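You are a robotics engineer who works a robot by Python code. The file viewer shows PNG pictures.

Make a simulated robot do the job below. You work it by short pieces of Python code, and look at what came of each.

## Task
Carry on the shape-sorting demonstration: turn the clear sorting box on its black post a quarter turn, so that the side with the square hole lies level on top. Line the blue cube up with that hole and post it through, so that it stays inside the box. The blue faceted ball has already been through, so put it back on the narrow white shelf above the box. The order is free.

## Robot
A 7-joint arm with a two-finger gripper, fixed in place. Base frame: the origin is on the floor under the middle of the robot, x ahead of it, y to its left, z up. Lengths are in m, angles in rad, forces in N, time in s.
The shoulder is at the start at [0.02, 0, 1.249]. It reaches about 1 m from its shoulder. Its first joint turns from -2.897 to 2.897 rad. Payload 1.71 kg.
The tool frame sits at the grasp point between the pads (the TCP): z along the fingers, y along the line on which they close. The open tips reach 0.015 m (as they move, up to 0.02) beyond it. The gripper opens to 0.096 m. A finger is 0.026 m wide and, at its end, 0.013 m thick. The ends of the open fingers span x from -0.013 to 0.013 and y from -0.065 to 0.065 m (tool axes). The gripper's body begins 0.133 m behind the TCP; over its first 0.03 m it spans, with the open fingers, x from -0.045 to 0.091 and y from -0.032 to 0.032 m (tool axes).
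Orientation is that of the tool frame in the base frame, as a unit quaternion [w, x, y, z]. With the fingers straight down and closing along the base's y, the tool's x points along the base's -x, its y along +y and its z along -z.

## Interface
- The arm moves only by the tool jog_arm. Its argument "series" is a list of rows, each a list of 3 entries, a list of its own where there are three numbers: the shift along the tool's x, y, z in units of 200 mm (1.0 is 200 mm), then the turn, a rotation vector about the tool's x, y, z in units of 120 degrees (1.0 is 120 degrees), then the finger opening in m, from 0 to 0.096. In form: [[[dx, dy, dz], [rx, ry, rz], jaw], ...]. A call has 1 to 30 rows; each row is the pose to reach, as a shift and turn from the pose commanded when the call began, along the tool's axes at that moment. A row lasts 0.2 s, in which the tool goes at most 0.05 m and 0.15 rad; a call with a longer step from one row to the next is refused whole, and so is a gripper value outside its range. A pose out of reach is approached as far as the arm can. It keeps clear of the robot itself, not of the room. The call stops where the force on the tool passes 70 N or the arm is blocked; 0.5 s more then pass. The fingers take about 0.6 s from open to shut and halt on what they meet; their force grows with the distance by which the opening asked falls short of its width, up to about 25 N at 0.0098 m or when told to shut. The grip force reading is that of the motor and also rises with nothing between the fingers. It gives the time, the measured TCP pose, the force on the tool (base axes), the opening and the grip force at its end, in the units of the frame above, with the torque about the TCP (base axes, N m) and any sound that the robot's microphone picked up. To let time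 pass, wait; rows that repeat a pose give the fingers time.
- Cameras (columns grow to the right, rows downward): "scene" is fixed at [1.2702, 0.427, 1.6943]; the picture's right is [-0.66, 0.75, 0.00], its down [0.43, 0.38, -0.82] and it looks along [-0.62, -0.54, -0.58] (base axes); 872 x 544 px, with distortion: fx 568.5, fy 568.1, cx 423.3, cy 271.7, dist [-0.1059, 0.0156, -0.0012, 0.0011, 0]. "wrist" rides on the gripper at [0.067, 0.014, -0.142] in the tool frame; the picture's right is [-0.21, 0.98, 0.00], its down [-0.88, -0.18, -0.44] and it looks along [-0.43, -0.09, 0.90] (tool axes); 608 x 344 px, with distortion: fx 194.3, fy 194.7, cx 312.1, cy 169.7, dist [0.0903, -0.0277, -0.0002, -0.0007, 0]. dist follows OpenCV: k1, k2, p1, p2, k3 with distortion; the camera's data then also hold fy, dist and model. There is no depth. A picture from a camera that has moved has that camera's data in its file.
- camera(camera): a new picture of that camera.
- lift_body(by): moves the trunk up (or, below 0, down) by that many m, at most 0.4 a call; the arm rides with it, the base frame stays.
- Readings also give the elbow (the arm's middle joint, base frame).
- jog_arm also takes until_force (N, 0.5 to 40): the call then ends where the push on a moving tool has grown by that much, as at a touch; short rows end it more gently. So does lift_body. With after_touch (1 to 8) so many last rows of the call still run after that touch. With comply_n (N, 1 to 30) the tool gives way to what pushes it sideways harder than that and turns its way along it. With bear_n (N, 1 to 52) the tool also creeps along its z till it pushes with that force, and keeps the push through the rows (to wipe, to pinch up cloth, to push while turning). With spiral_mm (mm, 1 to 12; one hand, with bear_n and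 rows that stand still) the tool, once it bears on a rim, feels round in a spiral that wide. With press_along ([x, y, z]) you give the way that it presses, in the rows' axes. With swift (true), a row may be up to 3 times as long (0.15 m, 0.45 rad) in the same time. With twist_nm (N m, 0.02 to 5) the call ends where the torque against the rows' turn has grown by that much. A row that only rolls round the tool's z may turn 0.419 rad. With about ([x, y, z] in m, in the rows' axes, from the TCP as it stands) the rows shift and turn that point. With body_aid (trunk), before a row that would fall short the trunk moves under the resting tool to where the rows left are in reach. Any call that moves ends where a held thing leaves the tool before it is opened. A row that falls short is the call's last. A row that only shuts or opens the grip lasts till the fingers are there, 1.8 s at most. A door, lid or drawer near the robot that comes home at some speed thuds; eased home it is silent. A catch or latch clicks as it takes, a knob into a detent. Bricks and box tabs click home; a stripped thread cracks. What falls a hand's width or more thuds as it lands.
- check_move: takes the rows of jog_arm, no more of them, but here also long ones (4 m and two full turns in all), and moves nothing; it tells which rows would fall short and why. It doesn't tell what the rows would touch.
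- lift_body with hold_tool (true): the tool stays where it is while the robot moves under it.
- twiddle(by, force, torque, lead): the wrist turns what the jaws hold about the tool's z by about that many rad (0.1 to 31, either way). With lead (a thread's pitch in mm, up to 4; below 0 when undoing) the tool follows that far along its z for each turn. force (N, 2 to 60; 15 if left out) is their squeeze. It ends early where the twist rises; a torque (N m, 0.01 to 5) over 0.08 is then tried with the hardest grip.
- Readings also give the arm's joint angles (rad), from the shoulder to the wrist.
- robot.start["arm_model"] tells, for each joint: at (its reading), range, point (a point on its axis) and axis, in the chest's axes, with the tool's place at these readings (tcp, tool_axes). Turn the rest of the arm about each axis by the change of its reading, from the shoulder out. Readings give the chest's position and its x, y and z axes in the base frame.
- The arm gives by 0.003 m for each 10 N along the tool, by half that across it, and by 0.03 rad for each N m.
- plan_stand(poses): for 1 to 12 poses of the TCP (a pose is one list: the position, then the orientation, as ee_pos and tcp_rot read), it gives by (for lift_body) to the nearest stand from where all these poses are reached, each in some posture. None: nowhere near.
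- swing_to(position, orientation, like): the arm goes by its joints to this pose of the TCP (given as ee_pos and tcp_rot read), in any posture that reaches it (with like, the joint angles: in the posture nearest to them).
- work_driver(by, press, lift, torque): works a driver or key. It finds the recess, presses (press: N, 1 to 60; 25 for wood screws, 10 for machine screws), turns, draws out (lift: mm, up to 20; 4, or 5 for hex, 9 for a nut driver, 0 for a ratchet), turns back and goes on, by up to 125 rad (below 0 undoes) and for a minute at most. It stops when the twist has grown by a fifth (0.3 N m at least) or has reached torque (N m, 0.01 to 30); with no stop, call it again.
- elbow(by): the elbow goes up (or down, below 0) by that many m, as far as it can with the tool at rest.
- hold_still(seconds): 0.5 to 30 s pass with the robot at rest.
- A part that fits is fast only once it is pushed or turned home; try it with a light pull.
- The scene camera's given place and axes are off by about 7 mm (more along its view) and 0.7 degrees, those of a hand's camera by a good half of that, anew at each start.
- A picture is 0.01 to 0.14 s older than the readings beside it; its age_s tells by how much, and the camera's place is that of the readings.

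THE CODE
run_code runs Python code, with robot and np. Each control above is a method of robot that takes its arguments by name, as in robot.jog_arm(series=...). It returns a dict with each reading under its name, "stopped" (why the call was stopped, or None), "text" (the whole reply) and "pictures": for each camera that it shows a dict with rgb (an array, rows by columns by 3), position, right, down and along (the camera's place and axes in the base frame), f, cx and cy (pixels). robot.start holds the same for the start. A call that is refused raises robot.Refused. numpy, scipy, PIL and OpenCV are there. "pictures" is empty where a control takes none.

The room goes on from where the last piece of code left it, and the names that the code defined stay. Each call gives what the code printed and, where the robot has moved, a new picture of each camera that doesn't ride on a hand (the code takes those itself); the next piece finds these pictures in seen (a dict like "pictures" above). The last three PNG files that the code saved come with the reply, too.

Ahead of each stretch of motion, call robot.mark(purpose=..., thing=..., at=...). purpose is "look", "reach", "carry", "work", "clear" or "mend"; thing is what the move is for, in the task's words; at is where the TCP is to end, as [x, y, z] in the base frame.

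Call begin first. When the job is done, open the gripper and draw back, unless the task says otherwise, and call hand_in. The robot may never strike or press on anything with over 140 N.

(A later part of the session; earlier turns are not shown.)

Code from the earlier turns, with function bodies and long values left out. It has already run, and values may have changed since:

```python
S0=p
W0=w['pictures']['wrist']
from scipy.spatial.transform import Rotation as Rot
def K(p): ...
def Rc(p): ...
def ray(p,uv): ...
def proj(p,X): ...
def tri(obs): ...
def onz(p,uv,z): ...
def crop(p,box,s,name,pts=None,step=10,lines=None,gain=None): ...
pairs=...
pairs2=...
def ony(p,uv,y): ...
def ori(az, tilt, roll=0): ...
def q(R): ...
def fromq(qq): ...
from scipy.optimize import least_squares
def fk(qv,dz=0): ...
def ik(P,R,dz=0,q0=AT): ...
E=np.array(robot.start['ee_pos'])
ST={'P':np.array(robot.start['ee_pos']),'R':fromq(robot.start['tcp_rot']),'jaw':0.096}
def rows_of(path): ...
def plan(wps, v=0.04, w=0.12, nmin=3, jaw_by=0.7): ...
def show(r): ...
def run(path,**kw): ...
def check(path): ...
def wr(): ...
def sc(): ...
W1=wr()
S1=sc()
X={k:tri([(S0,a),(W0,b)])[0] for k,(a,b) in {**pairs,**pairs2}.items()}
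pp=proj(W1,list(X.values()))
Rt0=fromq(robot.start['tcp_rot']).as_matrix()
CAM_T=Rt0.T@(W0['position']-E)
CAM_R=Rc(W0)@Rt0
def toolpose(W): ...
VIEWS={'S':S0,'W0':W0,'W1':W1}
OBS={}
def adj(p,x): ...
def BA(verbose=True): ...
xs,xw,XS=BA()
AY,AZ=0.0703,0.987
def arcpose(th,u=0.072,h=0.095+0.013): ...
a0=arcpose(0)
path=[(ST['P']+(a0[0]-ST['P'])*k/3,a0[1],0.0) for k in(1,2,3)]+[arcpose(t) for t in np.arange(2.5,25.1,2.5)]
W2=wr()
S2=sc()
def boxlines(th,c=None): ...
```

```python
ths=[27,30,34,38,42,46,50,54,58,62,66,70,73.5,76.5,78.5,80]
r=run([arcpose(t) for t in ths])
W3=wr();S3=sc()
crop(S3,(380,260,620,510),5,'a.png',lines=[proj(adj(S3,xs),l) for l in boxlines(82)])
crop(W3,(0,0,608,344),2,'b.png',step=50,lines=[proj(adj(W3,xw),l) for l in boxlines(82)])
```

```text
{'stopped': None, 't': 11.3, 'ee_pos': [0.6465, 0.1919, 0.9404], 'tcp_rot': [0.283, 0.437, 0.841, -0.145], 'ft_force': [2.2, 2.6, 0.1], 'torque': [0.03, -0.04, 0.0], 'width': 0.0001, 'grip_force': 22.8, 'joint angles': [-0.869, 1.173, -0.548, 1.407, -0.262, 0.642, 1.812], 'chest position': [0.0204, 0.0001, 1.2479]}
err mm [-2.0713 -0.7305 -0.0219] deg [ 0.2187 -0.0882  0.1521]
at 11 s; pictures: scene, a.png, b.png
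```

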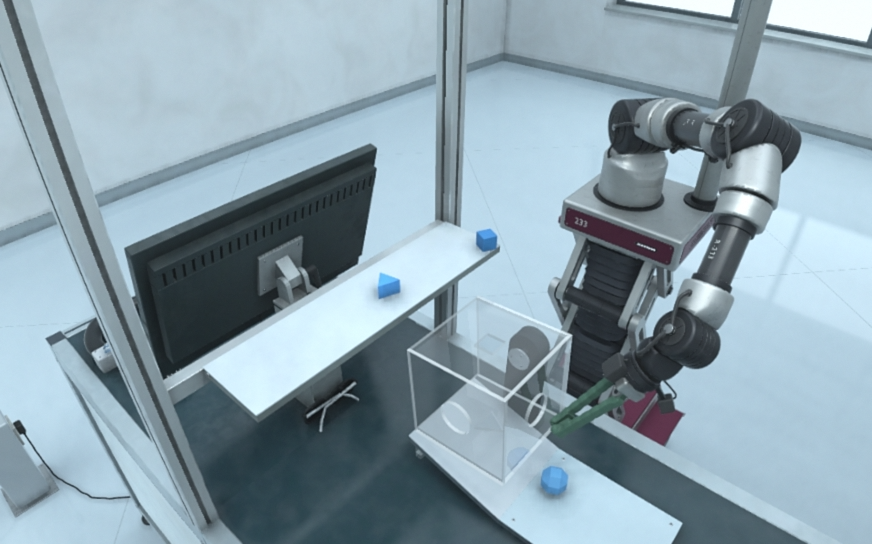

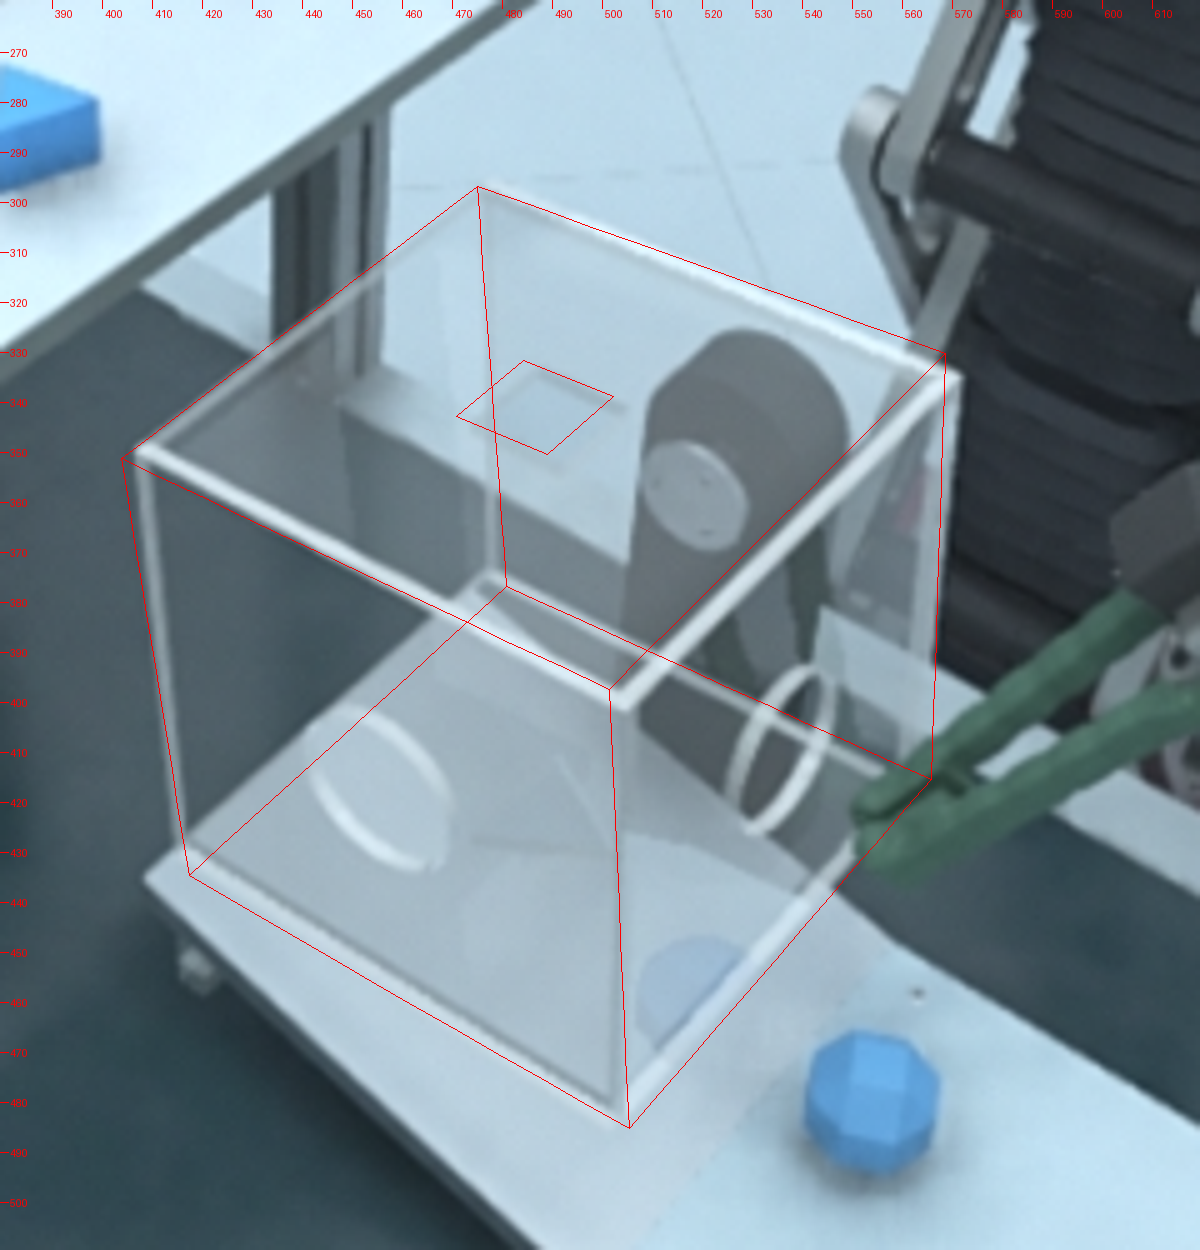

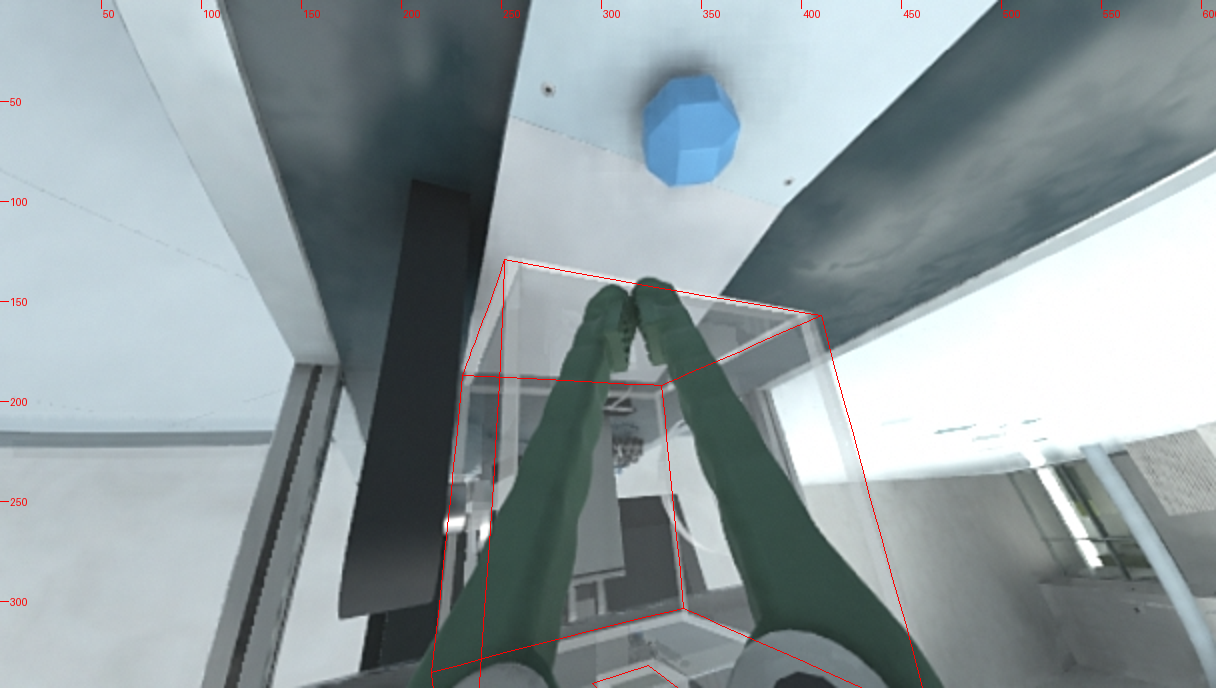

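```python
def corner(sg,th):
    return np.array([0.6947,AY,AZ])+Rot.from_euler('x',-(th-90),degrees=True).apply(0.095*np.array(sg,float))
def fitth(uvs):
    sg=[(-1,-1,1),(-1,1,1),(1,-1,1),(1,1,1)]
    s=least_squares(lambda t:(proj(adj(S0,xs),[corner(g,t[0]) for g in sg])-np.array(uvs)).ravel(),[88.]);return s.x,s.fun
print(fitth([(477.5,295.5),(572.3,334.3),(406,349.3),(504.5,401.8)]))
print(fitth([(480.5,294.3),(575.5,340),(409.5,347.5),(508.5,407.5)]))
from scipy.ndimage import map_coordinates
def ridge_angle(S,th0):
    # slope of the bright top edge of the far plate, in its own plane
    c=adj(S,xs);g=S['rgb'].astype(float).mean(2);out=[]
    for t in np.linspace(-0.85,0.85,40):
        uv=proj(c,corner((0.97,t,1),th0))[0];d=np.linspace(-5,5,101)
        pr=map_coordinates(g,[uv[1]+d,uv[0]+0*d],order=3);w=np.clip(pr-(pr.max()-18),0,None)
        v=uv[1]+(w*d).sum()/w.sum();o,dd=ray(c,(uv[0],v));out.append(o+dd*(0.787-o[0])/dd[0])
    out=np.array(out);k=np.polyfit(out[:,1],out[:,2],1)
    return 90-np.degrees(np.arctan(k[0])),np.std(out[:,2]-np.polyval(k,out[:,1]))
print(ridge_angle(S0,90),ridge_angle(S1,90),ridge_angle(S3,85.6))
crop(W3,(250,20,420,120),8,'a.png',gain=(80,255))
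crop(W2,(260,10,400,100),9,'b.png',gain=(80,255))
```

```text
(array([85.517]), array([-0.099 , -0.4687, -0.7079, -0.0551,  0.1031,  0.4523,  0.2817,  0.261 ]))
(array([89.8804]), array([ 0.232 , -1.0541, -0.4731, -0.5471, -0.2775,  0.7433,  0.2521,  0.478 ]))
(np.float64(90.60359779185423), np.float64(0.0005727638029550399)) (np.float64(90.59661060809235), np.float64(0.0005589218606420072)) (np.float64(85.85998660665129), np.float64(0.00023626740217483417))
at 11 s; pictures: a.png, b.png
```

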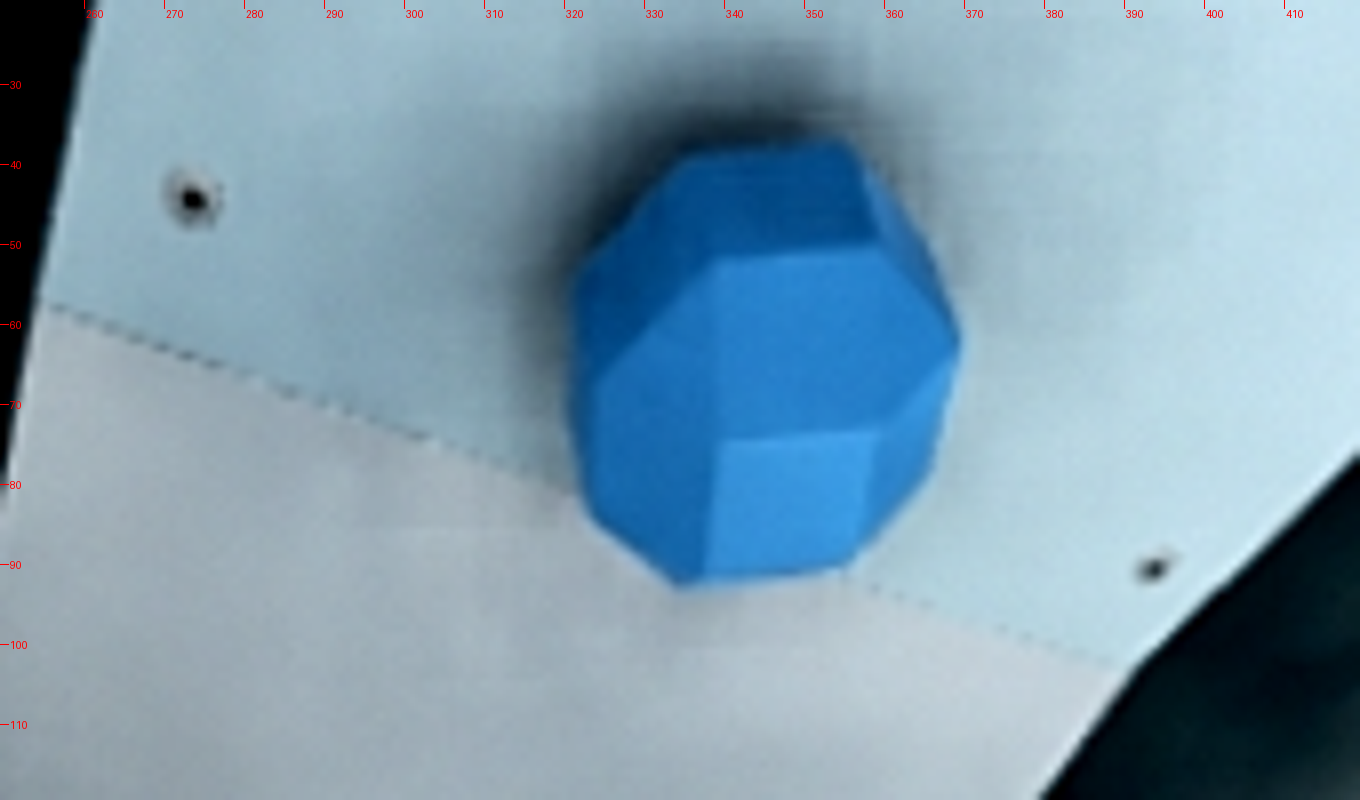

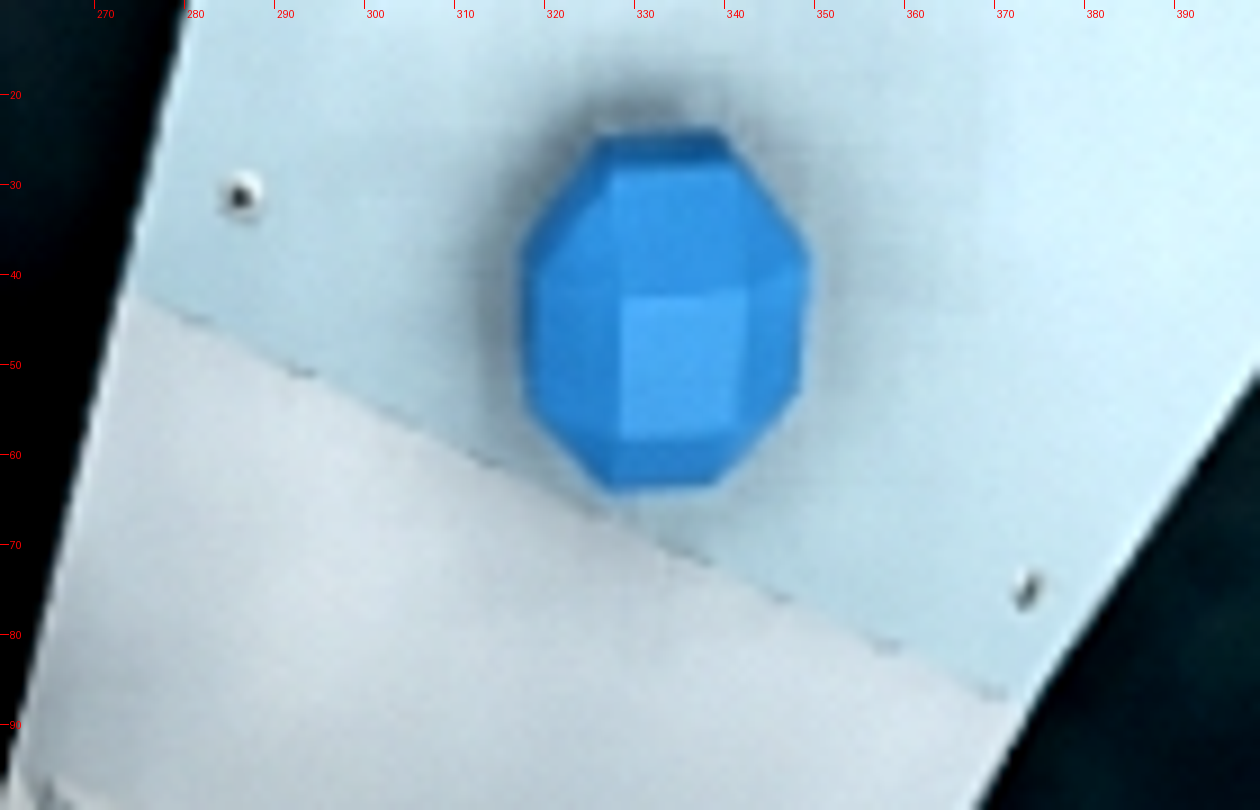

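```python
robot.mark(purpose='work',thing='clear sorting box',at=arcpose(84.2)[0].tolist())
r=run([arcpose(t) for t in (81.2,82.4,83.4,84.2)])
W4=wr();S4=sc()
print(ridge_angle(S4,90))
crop(S4,(400,285,590,495),6,'a.png',pts=[(480.5,294.3),(575.5,340),(409.5,347.5),(508.5,407.5)])
crop(W4,(0,0,608,344),2,'b.png',step=50,lines=[proj(adj(W4,xw),l) for l in boxlines(90)])
VIEWS.update(W2=W2,W3=W3)
OBS['screw near'].update(W2=(286.3,31.2),W3=(273.6,44.3))
OBS['screw far'].update(W2=(373.7,74.9),W3=(393.8,90.3))
OBS['ball t1']={'W1':(337.3,23.5),'W2':(328.5,42.5),'W3':(339.3,74.6),'S':(561.3,468.3)}
OBS['ball t2']={'W1':(349.3,23),'W2':(342.6,41.6),'W3':(359.2,72.8),'S':(560.4,477.6)}
OBS['ball t3']={'W1':(348.3,38),'W2':(341.3,57.5),'W3':(356,89.5),'S':(549.7,476.3)}
OBS['ball t4']={'W1':(337,38.5),'W2':(328.3,58.4),'W3':(337.4,91.7),'S':(550.6,467)}
xs,xw,XS=BA()
```

```text
{'stopped': None, 't': 12.4, 'ee_pos': [0.6467, 0.1887, 0.9326], 'tcp_rot': [0.292, 0.438, 0.837, -0.153], 'ft_force': [0.6, -0.5, -0.3], 'torque': [0.03, 0.01, 0.03], 'width': 0.0001, 'grip_force': 22.8, 'joint angles': [-0.883, 1.199, -0.565, 1.403, -0.265, 0.639, 1.834], 'chest position': [0.0202, 0.0001, 1.2479]}
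err mm [-1.8067  0.116   0.8306] deg [-0.0807 -0.0332 -0.2525]
(np.float64(89.38012125498129), np.float64(0.00018936753616955466))
scene [ 0.0568 -2.6141 -9.0112] [ 0.0769  0.1496 -0.2071] wrist [-1.5906  3.9918  0.6908] [0.3885 0.191  0.0885] sd [1.7659 2.2908 2.235 ] [0.1743 0.1518 0.2001] cost 15.952094097199002
top near -y [ 0.6009 -0.0242  1.0835] [1.4 1.6 2.4] {'S': [0.2, -0.7], 'W0': [-0.4, 0.0], 'W1': [0.4, -0.4]}
top near +y [0.6006 0.1658 1.0837] [1.6 1.8 2.4] {'S': [-0.3, -0.3], 'W0': [0.2, -0.4], 'W1': [0.1, -0.1]}
top far -y [ 0.7898 -0.0245  1.0851] [1.8 1.7 2.4] {'S': [0.1, 0.0], 'W0': [-0.1, 0.1]}
top far +y [0.7905 0.1654 1.0845] [1.7 1.8 2.1] {'S': [0.4, 0.3], 'W0': [-0.1, -0.1], 'W1': [-0.1, 0.3]}
ball [0.6839 0.2144 0.8375] [2.  1.9 2.7] {'S': [-0.2, -0.0], 'W0': [0.1, 0.1], 'W1': [-0.1, -0.1]}
sq [ 0.6952 -0.0212  0.9894] [1.8 1.7 2.6] {'S': [-0.1, -0.0], 'W0': [0.1, -0.1]}
farhole [0.789  0.0711 0.9903] [1.7 1.7 2.2] {'S': [0.3, 0.4], 'W0': [-0.1, 0.2], 'W1': [-0.2, 0.5]}
shelf near +y top [ 0.4923 -0.0628  1.1184] [1.5 1.6 2.4] {'S': [0.2, 0.3], 'W0': [-0.3, 0.3], 'W1': [-0.1, -0.0]}
screw near [0.6165 0.1973 0.8155] [1.8 1.8 2.4] {'S': [0.2, 0.2], 'W0': [0.3, 0.4], 'W1': [0.2, 0.3], 'W2': [-0.1, 0.0], 'W3': [-0.2, -0.0]}
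screw far [0.781  0.1968 0.8153] [2.1 1.9 2.3] {'S': [-0.2, -0.2], 'W0': [0.1, -0.2], 'W1': [-0.3, -0.1], 'W2': [0.3, 0.3], 'W3': [0.1, -0.2]}
screw near2 [0.6167 0.4102 0.8139] [2.9 2.5 3.3] {'S': [0.0, 0.0], 'W0': [-0.1, 0.0]}
board corner [0.6018 0.4253 0.8123] [3.  2.6 3.3] {'S': [0.2, 0.0], 'W0': [-0.4, 0.1]}
cube top A2 [ 0.5229 -0.0977  1.1492] [1.5 1.6 2.3] {'S': [-0.4, -0.3], 'W0': [0.4, 0.1], 'W1': [-0.1, -0.1]}
cube top B [ 0.4972 -0.0837  1.1499] [1.5 1.5 2.4] {'S': [0.1, -0.1], 'W0': [0.0, -0.2], 'W1': [0.1, 0.0]}
cube top C [ 0.5102 -0.0587  1.1489] [1.5 1.5 2.4] {'S': [-0.1, 0.3], 'W0': [0.0, -0.2], 'W1': [-0.0, 0.2]}
shelf far +y [ 1.0483 -0.0633  1.1182] [2.2 2.1 2.1] {'S': [-0.1, -0.2], 'W0': [0.4, 0.1], 'W1': [0.0, -0.2]}
cube top D [ 0.5366 -0.0692  1.1498] [1.5 1.9 2.4] {'S': [-0.1, 0.3], 'W1': [-0.1, 0.1]}
tri a [ 0.7268 -0.103   1.147 ] [1.4 1.7 2.1] {'S': [-0.0, -0.0], 'W1': [0.0, -0.0]}
tri b [ 0.7643 -0.1168  1.1477] [1.5 1.7 2.1] {'S': [-0.0, -0.1], 'W1': [0.0, -0.1]}
tri c [ 0.734  -0.1416  1.1478] [1.5 1.7 2.2] {'S': [0.0, 0.1], 'W1': [-0.0, 0.0]}
ball t1 [0.6704 0.2183 0.8596] [1.9 1.8 2.3] {'W1': [0.1, -0.0], 'W2': [-0.2, 0.1], 'W3': [-0.1, 0.1], 'S': [0.3, 0.4]}
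ball t2 [0.6876 0.2263 0.8595] [1.9 1.8 2.2] {'W1': [0.1, -0.1], 'W2': [-0.5, 0.2], 'W3': [0.3, -0.0], 'S': [0.0, 0.1]}
ball t3 [0.6966 0.2094 0.8588] [1.9 1.8 2.2] {'W1': [0.3, -0.2], 'W2': [-0.0, -0.1], 'W3': [-0.1, -0.0], 'S': [-0.5, -0.3]}
ball t4 [0.6793 0.2013 0.8593] [1.8 1.8 2.2] {'W1': [0.1, 0.0], 'W2': [-0.0, -0.1], 'W3': [0.0, -0.0], 'S': [-0.2, -0.1]}
at 12 s; pictures: scene, a.png, b.png
```

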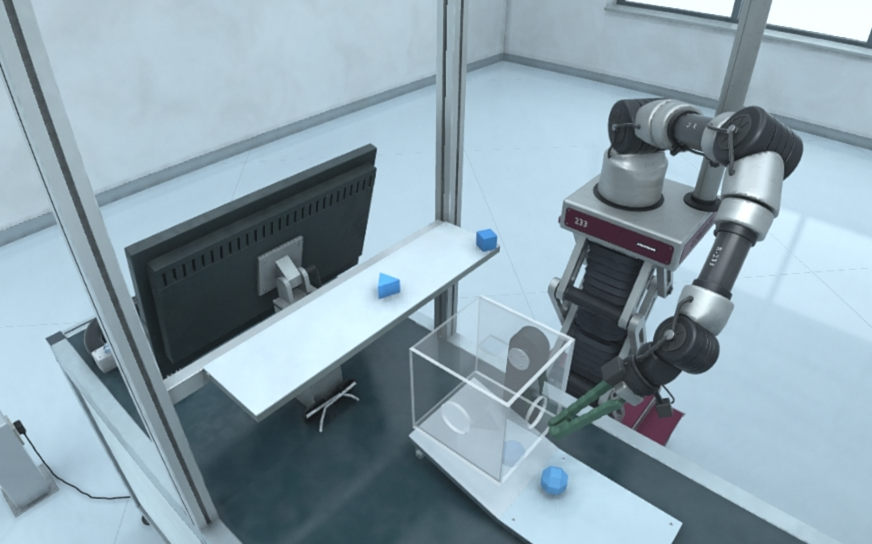

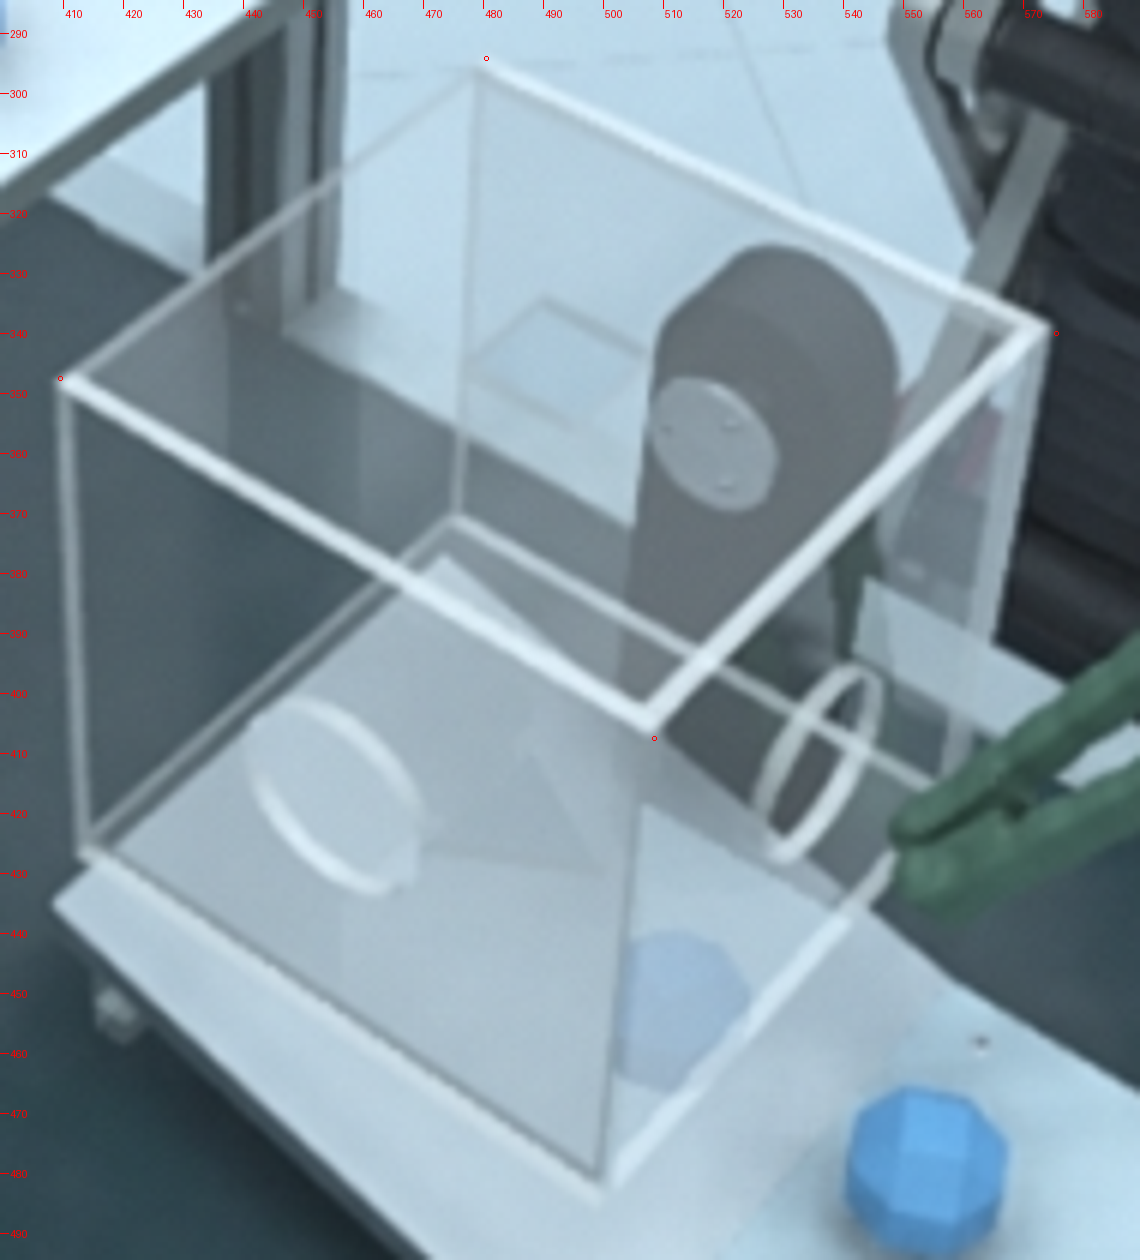

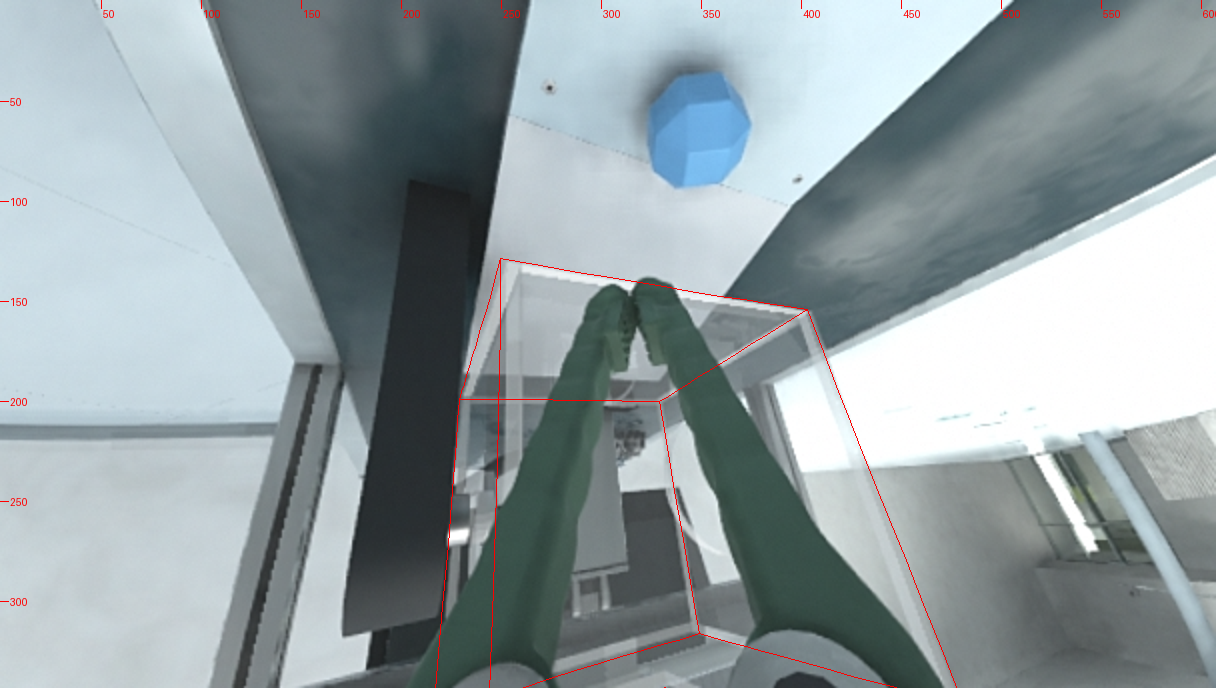

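```python
r=run([arcpose(t) for t in (84.7,85.1)])
S5=sc();print(ridge_angle(S5,90),ridge_angle(S0,90))
BALL=np.array([0.6835,0.2138,0.8368]);RB=ori(-62,35);zt=RB.apply([0,0,1])
PG=BALL-0.005*zt
path=plan([([0.655,0.225,0.922],ori(-57,37),0.045),(BALL-0.062*zt,RB,0.072),(PG,RB,0.072)],v=0.018)
check(path)
for p_ in path: print(p_[0],round(p_[2],3))
```

```text
{'stopped': None, 't': 13.2, 'ee_pos': [0.6456, 0.1885, 0.93], 'tcp_rot': [0.292, 0.438, 0.836, -0.153], 'ft_force': [0.0, 1.2, 0.1], 'torque': [0.01, -0.02, 0.0], 'width': 0.0001, 'grip_force': 22.8, 'joint angles': [-0.881, 1.201, -0.565, 1.405, -0.264, 0.634, 1.836], 'chest position': [0.0203, 0.0, 1.248]}
['heard: click']
err mm [-2.893   0.8643  0.0442] deg [ 0.107   0.0762 -0.3027]
(np.float64(90.57551567682434), np.float64(0.00017787970453858427)) (np.float64(90.65348898076903), np.float64(0.0003807340822931925))
11 every row is in reach
[0.6489 0.1913 0.9299] 0.004
[0.6501 0.2016 0.9289] 0.014
[0.6527 0.2163 0.9255] 0.032
[0.6562 0.2284 0.9197] 0.048
[0.6609 0.239  0.9064] 0.059
[0.6659 0.245  0.8903] 0.07
[0.6705 0.2437 0.8765] 0.072
[0.675  0.2376 0.8628] 0.072
[0.679  0.2277 0.8506] 0.072
[0.6814 0.2194 0.8433] 0.072
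[0.6822 0.2163 0.8409] 0.072
at 13 s; pictures: scene
```

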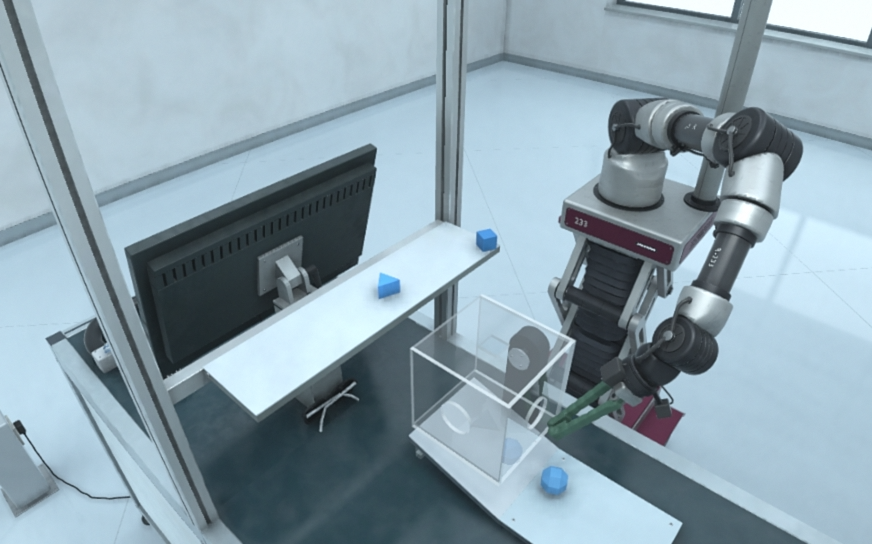

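```python
js=[0,0,0.025,0.048,0.065]+[0.072]*6
path=[(a,b,j) for (a,b,_),j in zip(path,js)]
robot.mark(purpose='reach',thing='blue faceted ball',at=PG.tolist())
r=run(path)
W6=wr();S6=sc()
Pt,Rt=toolpose(W6)
crop(W6,(200,70,430,260),5,'a.png',pts=proj(adj(W6,xw),[BALL,Pt]+[XS['ball t%d'%i] for i in(1,2,3,4)]))
crop(S6,(480,380,720,544),5,'b.png')
print(Rt.T@(BALL-Pt))
```

```text
{'stopped': None, 't': 16.5, 'ee_pos': [0.6792, 0.2165, 0.8419], 'tcp_rot': [0.258, 0.49, 0.818, -0.156], 'ft_force': [-0.1, -0.1, 0.2], 'torque': [-0.05, -0.02, -0.02], 'width': 0.0718, 'grip_force': 0.1, 'joint angles': [-0.747, 1.47, -0.49, 0.935, -0.164, 0.866, 1.866], 'chest position': [0.0204, -0.0001, 1.248]}
err mm [-2.9536  0.1678  1.0042] deg [-0.1457  0.0766  0.112 ]
[-0.0005  0.0018  0.0041]
at 17 s; pictures: scene, a.png, b.png
```

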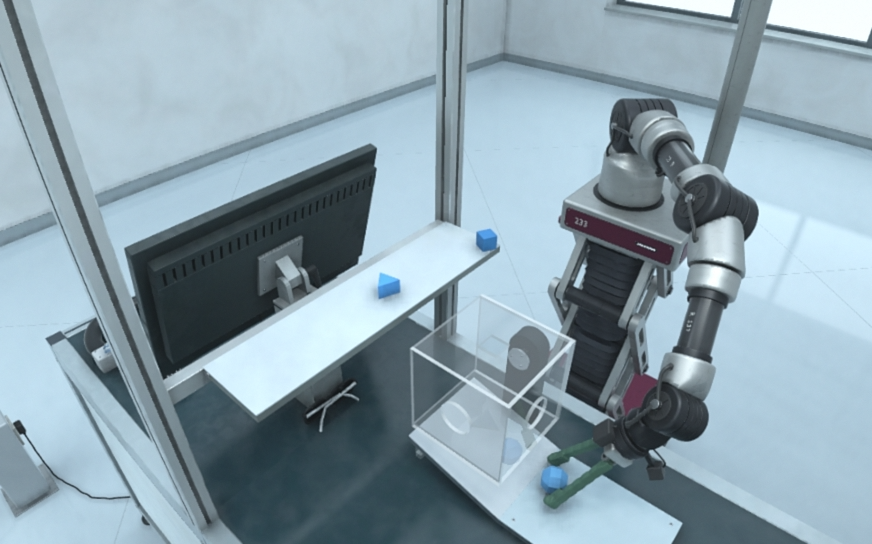

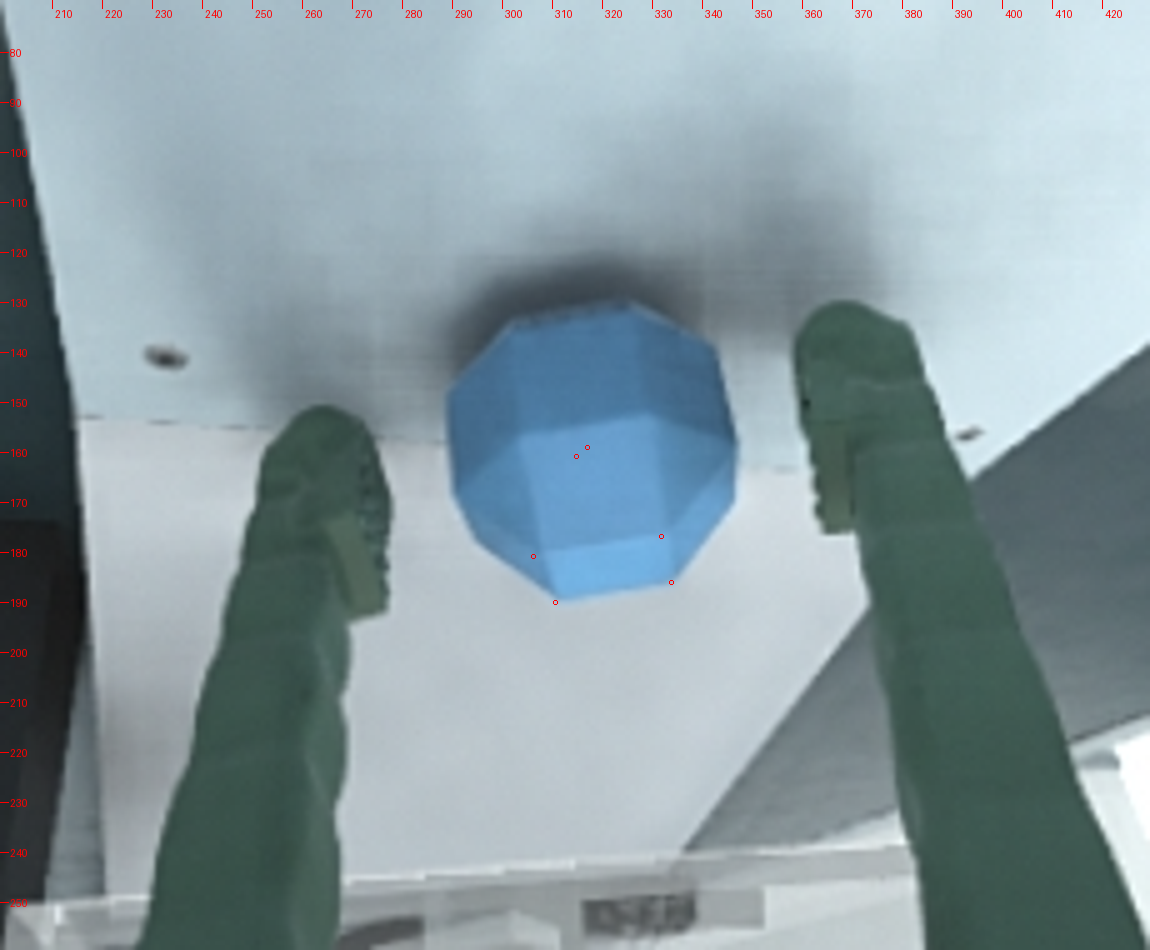

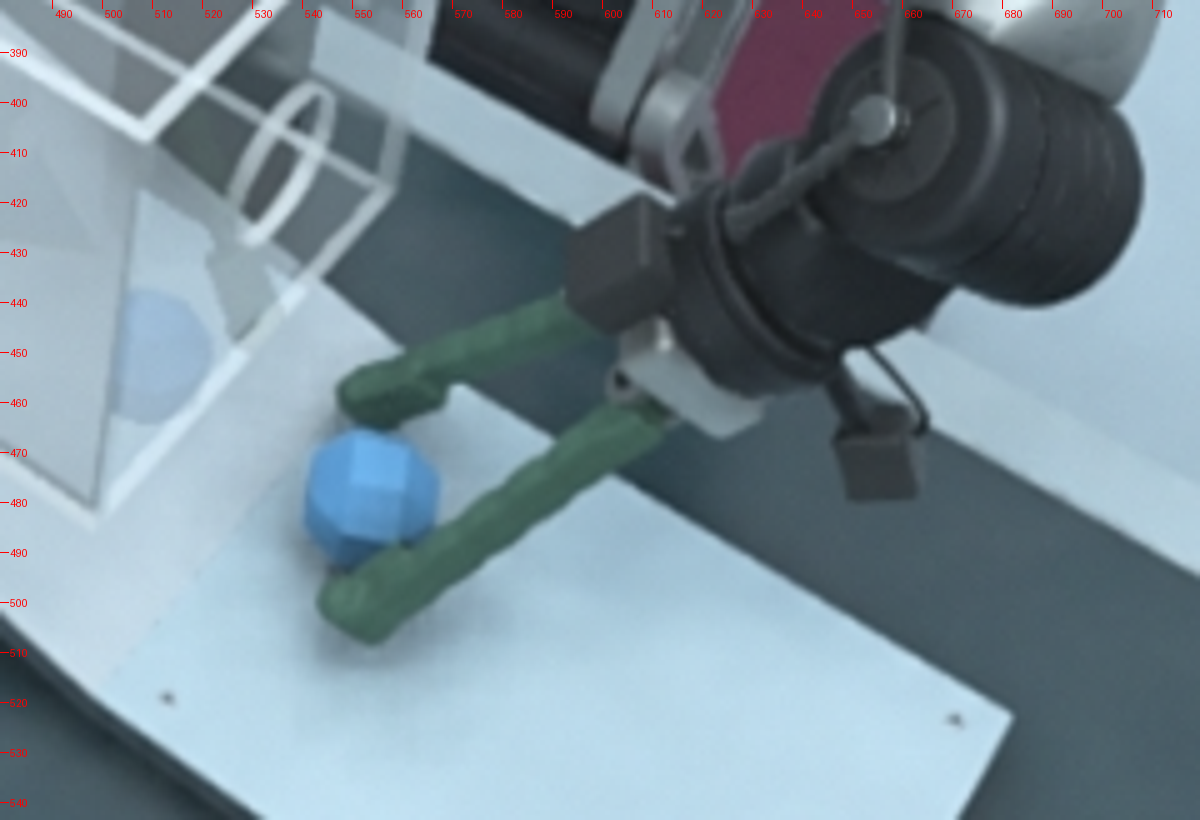

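```python
r=run([(PG,RB,0.037)])
W7=wr()
crop(W7,(200,70,430,260),5,'a.png')
Pt7,Rt7=toolpose(W7);print(Pt7)
SHZ=1.1183
PS=np.array([0.63,-0.122,Pt7[2]+SHZ-0.8148]);RS=ori(-62,35)
print(PS,ik(PS,RS,0,np.array(r['joint angles']))[0])
path=plan([([0.675,0.24,0.90],RB,0.037),([0.66,0.235,1.10],RB,0.037),([0.648,0.13,1.195],RB,0.037),([0.634,-0.07,1.2],RS,0.037),(PS+[0,0,0.012],RS,0.037)],v=0.04)
check(path)
for p_ in path: print(p_[0])
```

```text
{'stopped': None, 't': 17.7, 'ee_pos': [0.6804, 0.2155, 0.8419], 'tcp_rot': [0.255, 0.491, 0.818, -0.157], 'ft_force': [0.1, -0.2, 0.0], 'torque': [-0.01, -0.01, -0.03], 'width': 0.0454, 'grip_force': 14.8, 'joint angles': [-0.744, 1.468, -0.487, 0.93, -0.161, 0.874, 1.861], 'chest position': [0.0204, -0.0001, 1.248]}
['mean force: [-0.19, 0.0, 0.03]']
err mm [-1.7536 -0.8322  1.0042] deg [-0.041   0.3962 -0.0645]
[0.6801 0.2154 0.8411]
[ 0.63   -0.122   1.1446] [-0.4002  0.6904 -0.5672  1.6864 -0.3433  0.5665  1.3455]
23 every row is in reach
[0.6817 0.218  0.8442]
[0.6805 0.2232 0.8536]
[0.6784 0.2315 0.8693]
[0.6759 0.2393 0.8916]
[0.6731 0.2399 0.9216]
[0.6701 0.2396 0.9604]
[0.6673 0.2388 1.0021]
[0.6646 0.2377 1.0427]
[0.6618 0.2361 1.0799]
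[0.6588 0.2322 1.1126]
[0.6554 0.2103 1.1469]
[0.652  0.1755 1.1769]
[0.6487 0.1382 1.1939]
[0.6457 0.1031 1.1964]
[0.6429 0.0636 1.1979]
[0.6401 0.0218 1.199 ]
[ 0.6375 -0.0195  1.1997]
[ 0.635  -0.0556  1.2   ]
[ 0.6331 -0.0817  1.197 ]
[ 0.6317 -0.1001  1.1821]
[ 0.6307 -0.1125  1.1678]
[ 0.6302 -0.1197  1.1592]
[ 0.63   -0.122   1.1566]
at 18 s; pictures: scene, a.png
```

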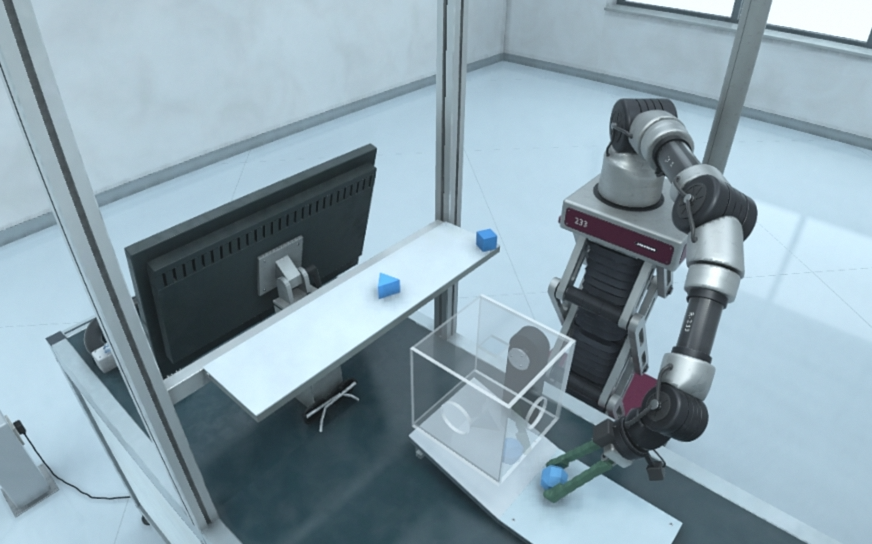

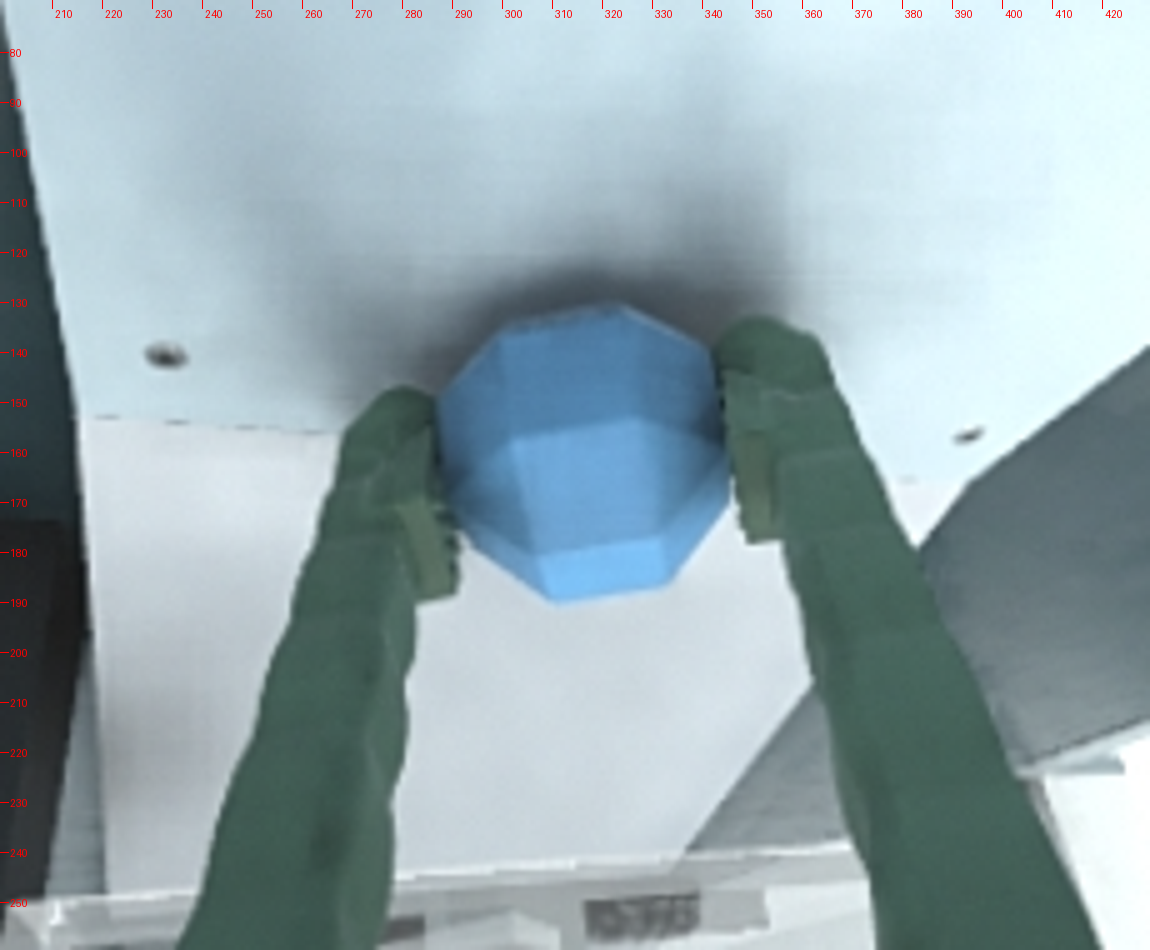

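```python
robot.mark(purpose='carry',thing='blue faceted ball',at=PS.tolist())
r=run(path)
W8=wr();S8=sc()
crop(W8,(0,0,608,344),2,'a.png',step=50,pts=proj(adj(W8,xw),list(XS.values())))
crop(S8,(360,170,560,320),6,'b.png')
print(toolpose(W8)[0],ridge_angle(S8,90))
```

```text
{'stopped': None, 't': 23.3, 'ee_pos': [0.6272, -0.1228, 1.1581], 'tcp_rot': [0.255, 0.491, 0.818, -0.156], 'ft_force': [0.1, -0.2, -0.7], 'torque': [0.01, 0.03, 0.01], 'width': 0.0454, 'grip_force': 15.4, 'joint angles': [-0.454, 0.621, -0.625, 1.763, -0.346, 0.553, 1.337], 'chest position': [0.0199, -0.0001, 1.2491]}
err mm [-2.8    -0.8     1.4924] deg [ 0.0527  0.34   -0.0349]
[ 0.6277 -0.1229  1.1565] (np.float64(90.626300663536), np.float64(0.0001986498763134997))
at 23 s; pictures: scene, a.png, b.png
```

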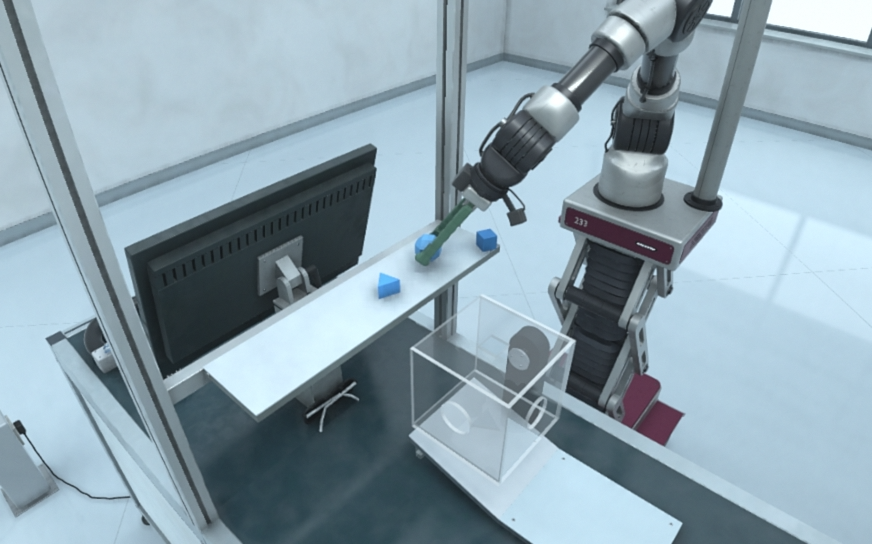

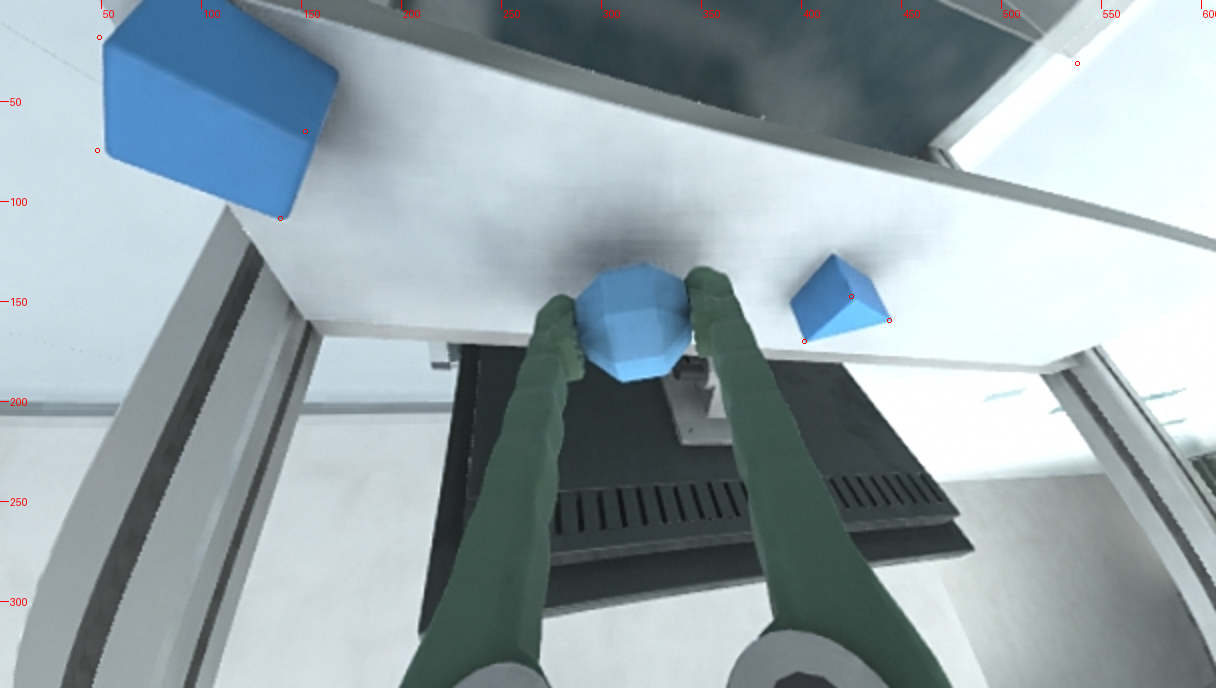

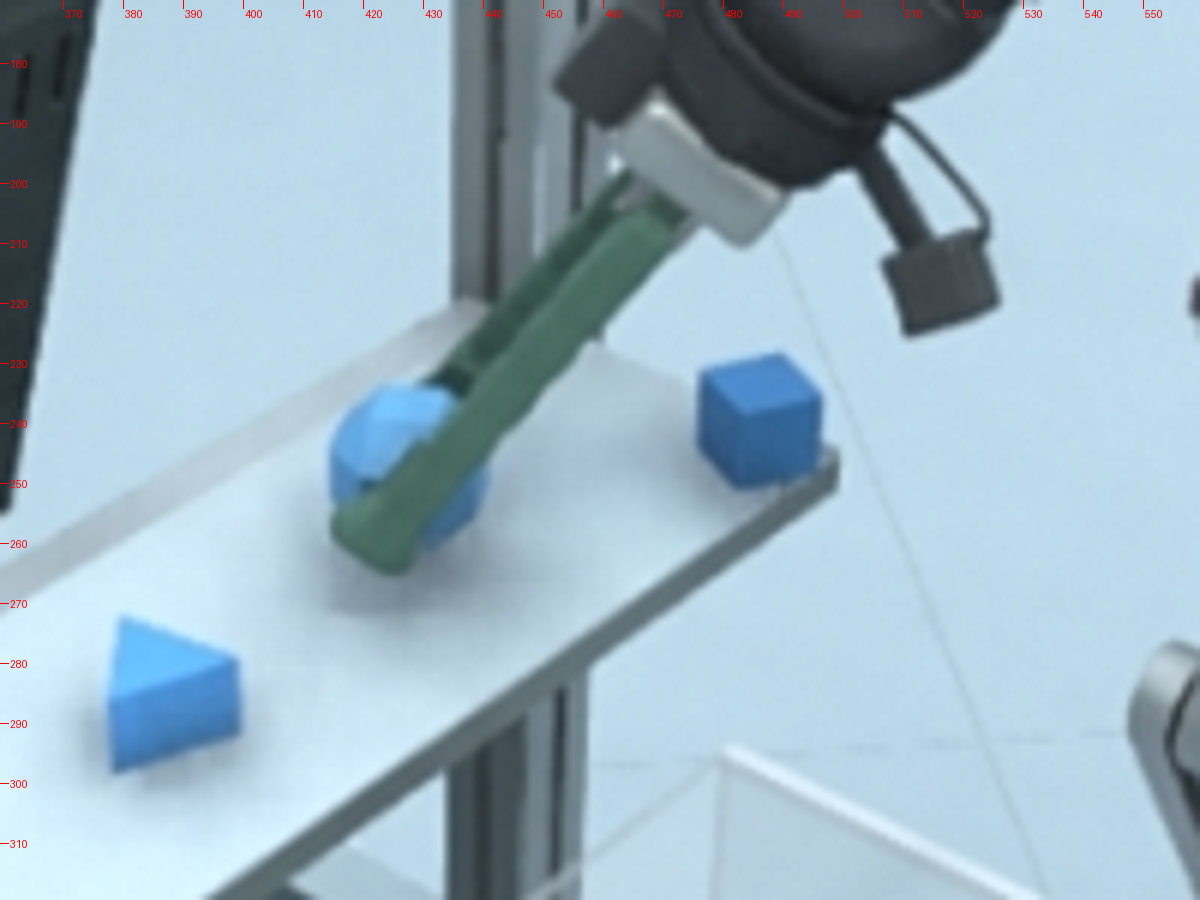

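```python
P0=ST['P'].copy()
path=[(P0-[0,0,d],RS,0.037) for d in (0.004,0.007,0.009,0.0105,0.012,0.0135,0.015,0.0165,0.018)]
r=run(path,until_force=2.5)
print(r['text'])
W9=wr();S9=sc()
crop(W9,(0,0,608,344),2,'a.png',step=50)
crop(W8,(40,0,180,120),9,'b.png',gain=(40,220))
crop(W8,(380,0,560,180),7,'c.png')
print(toolpose(W9)[0])
```

```text
{'stopped': "stopped in row 7: the force on the tool changed by as much as was asked; the commanded pose now lies on the row's line, as far along as the tool got", 't': 25.2, 'ee_pos': [0.6269, -0.1207, 1.1469], 'tcp_rot': [0.256, 0.492, 0.818, -0.156], 'ft_force': [-1.1, 0.4, 4.6], 'torque': [0.0, 0.02, -0.01], 'width': 0.0454, 'grip_force': 15.0, 'joint angles': [-0.461, 0.642, -0.628, 1.775, -0.344, 0.527, 1.353], 'chest position': [0.0197, 0.0, 1.2491]}
["stopped in row 7: the force on the tool changed by as much as was asked; the commanded pose now lies on the row's line, as far along as the tool got"]
err mm [-3.1     1.3     8.2924] deg [ 0.026   0.2284 -0.1108]
t: 25.2
ee_pos: [0.6269, -0.1207, 1.1469]
tcp_rot: [0.256, 0.492, 0.818, -0.156]
ft_force: [-1.1, 0.4, 4.6]
torque: [0.0, 0.02, -0.01]
width: 0.0454
grip_force: 15.0
joint angles: [-0.461, 0.642, -0.628, 1.775, -0.344, 0.527, 1.353]
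elbow: [0.268, 0.0986, 1.5526]
joints allow a turn about the tool's z of: [2.793, -4.887]
trunk travel left (down, up): [-0.329, 0.057]
chest position: [0.0197, 0.0, 1.2491]
chest axes: [[0.9999, 0.0, -0.0165], [0.0, 1.0, -0.0001], [0.0165, 0.0001, 0.9999]]
stopped in row 7: the force on the tool changed by as much as was asked; the commanded pose now lies on the row's line, as far along as the tool got
[ 0.6276 -0.1223  1.1458]
at 25 s; pictures: scene, a.png, b.png, c.png
```

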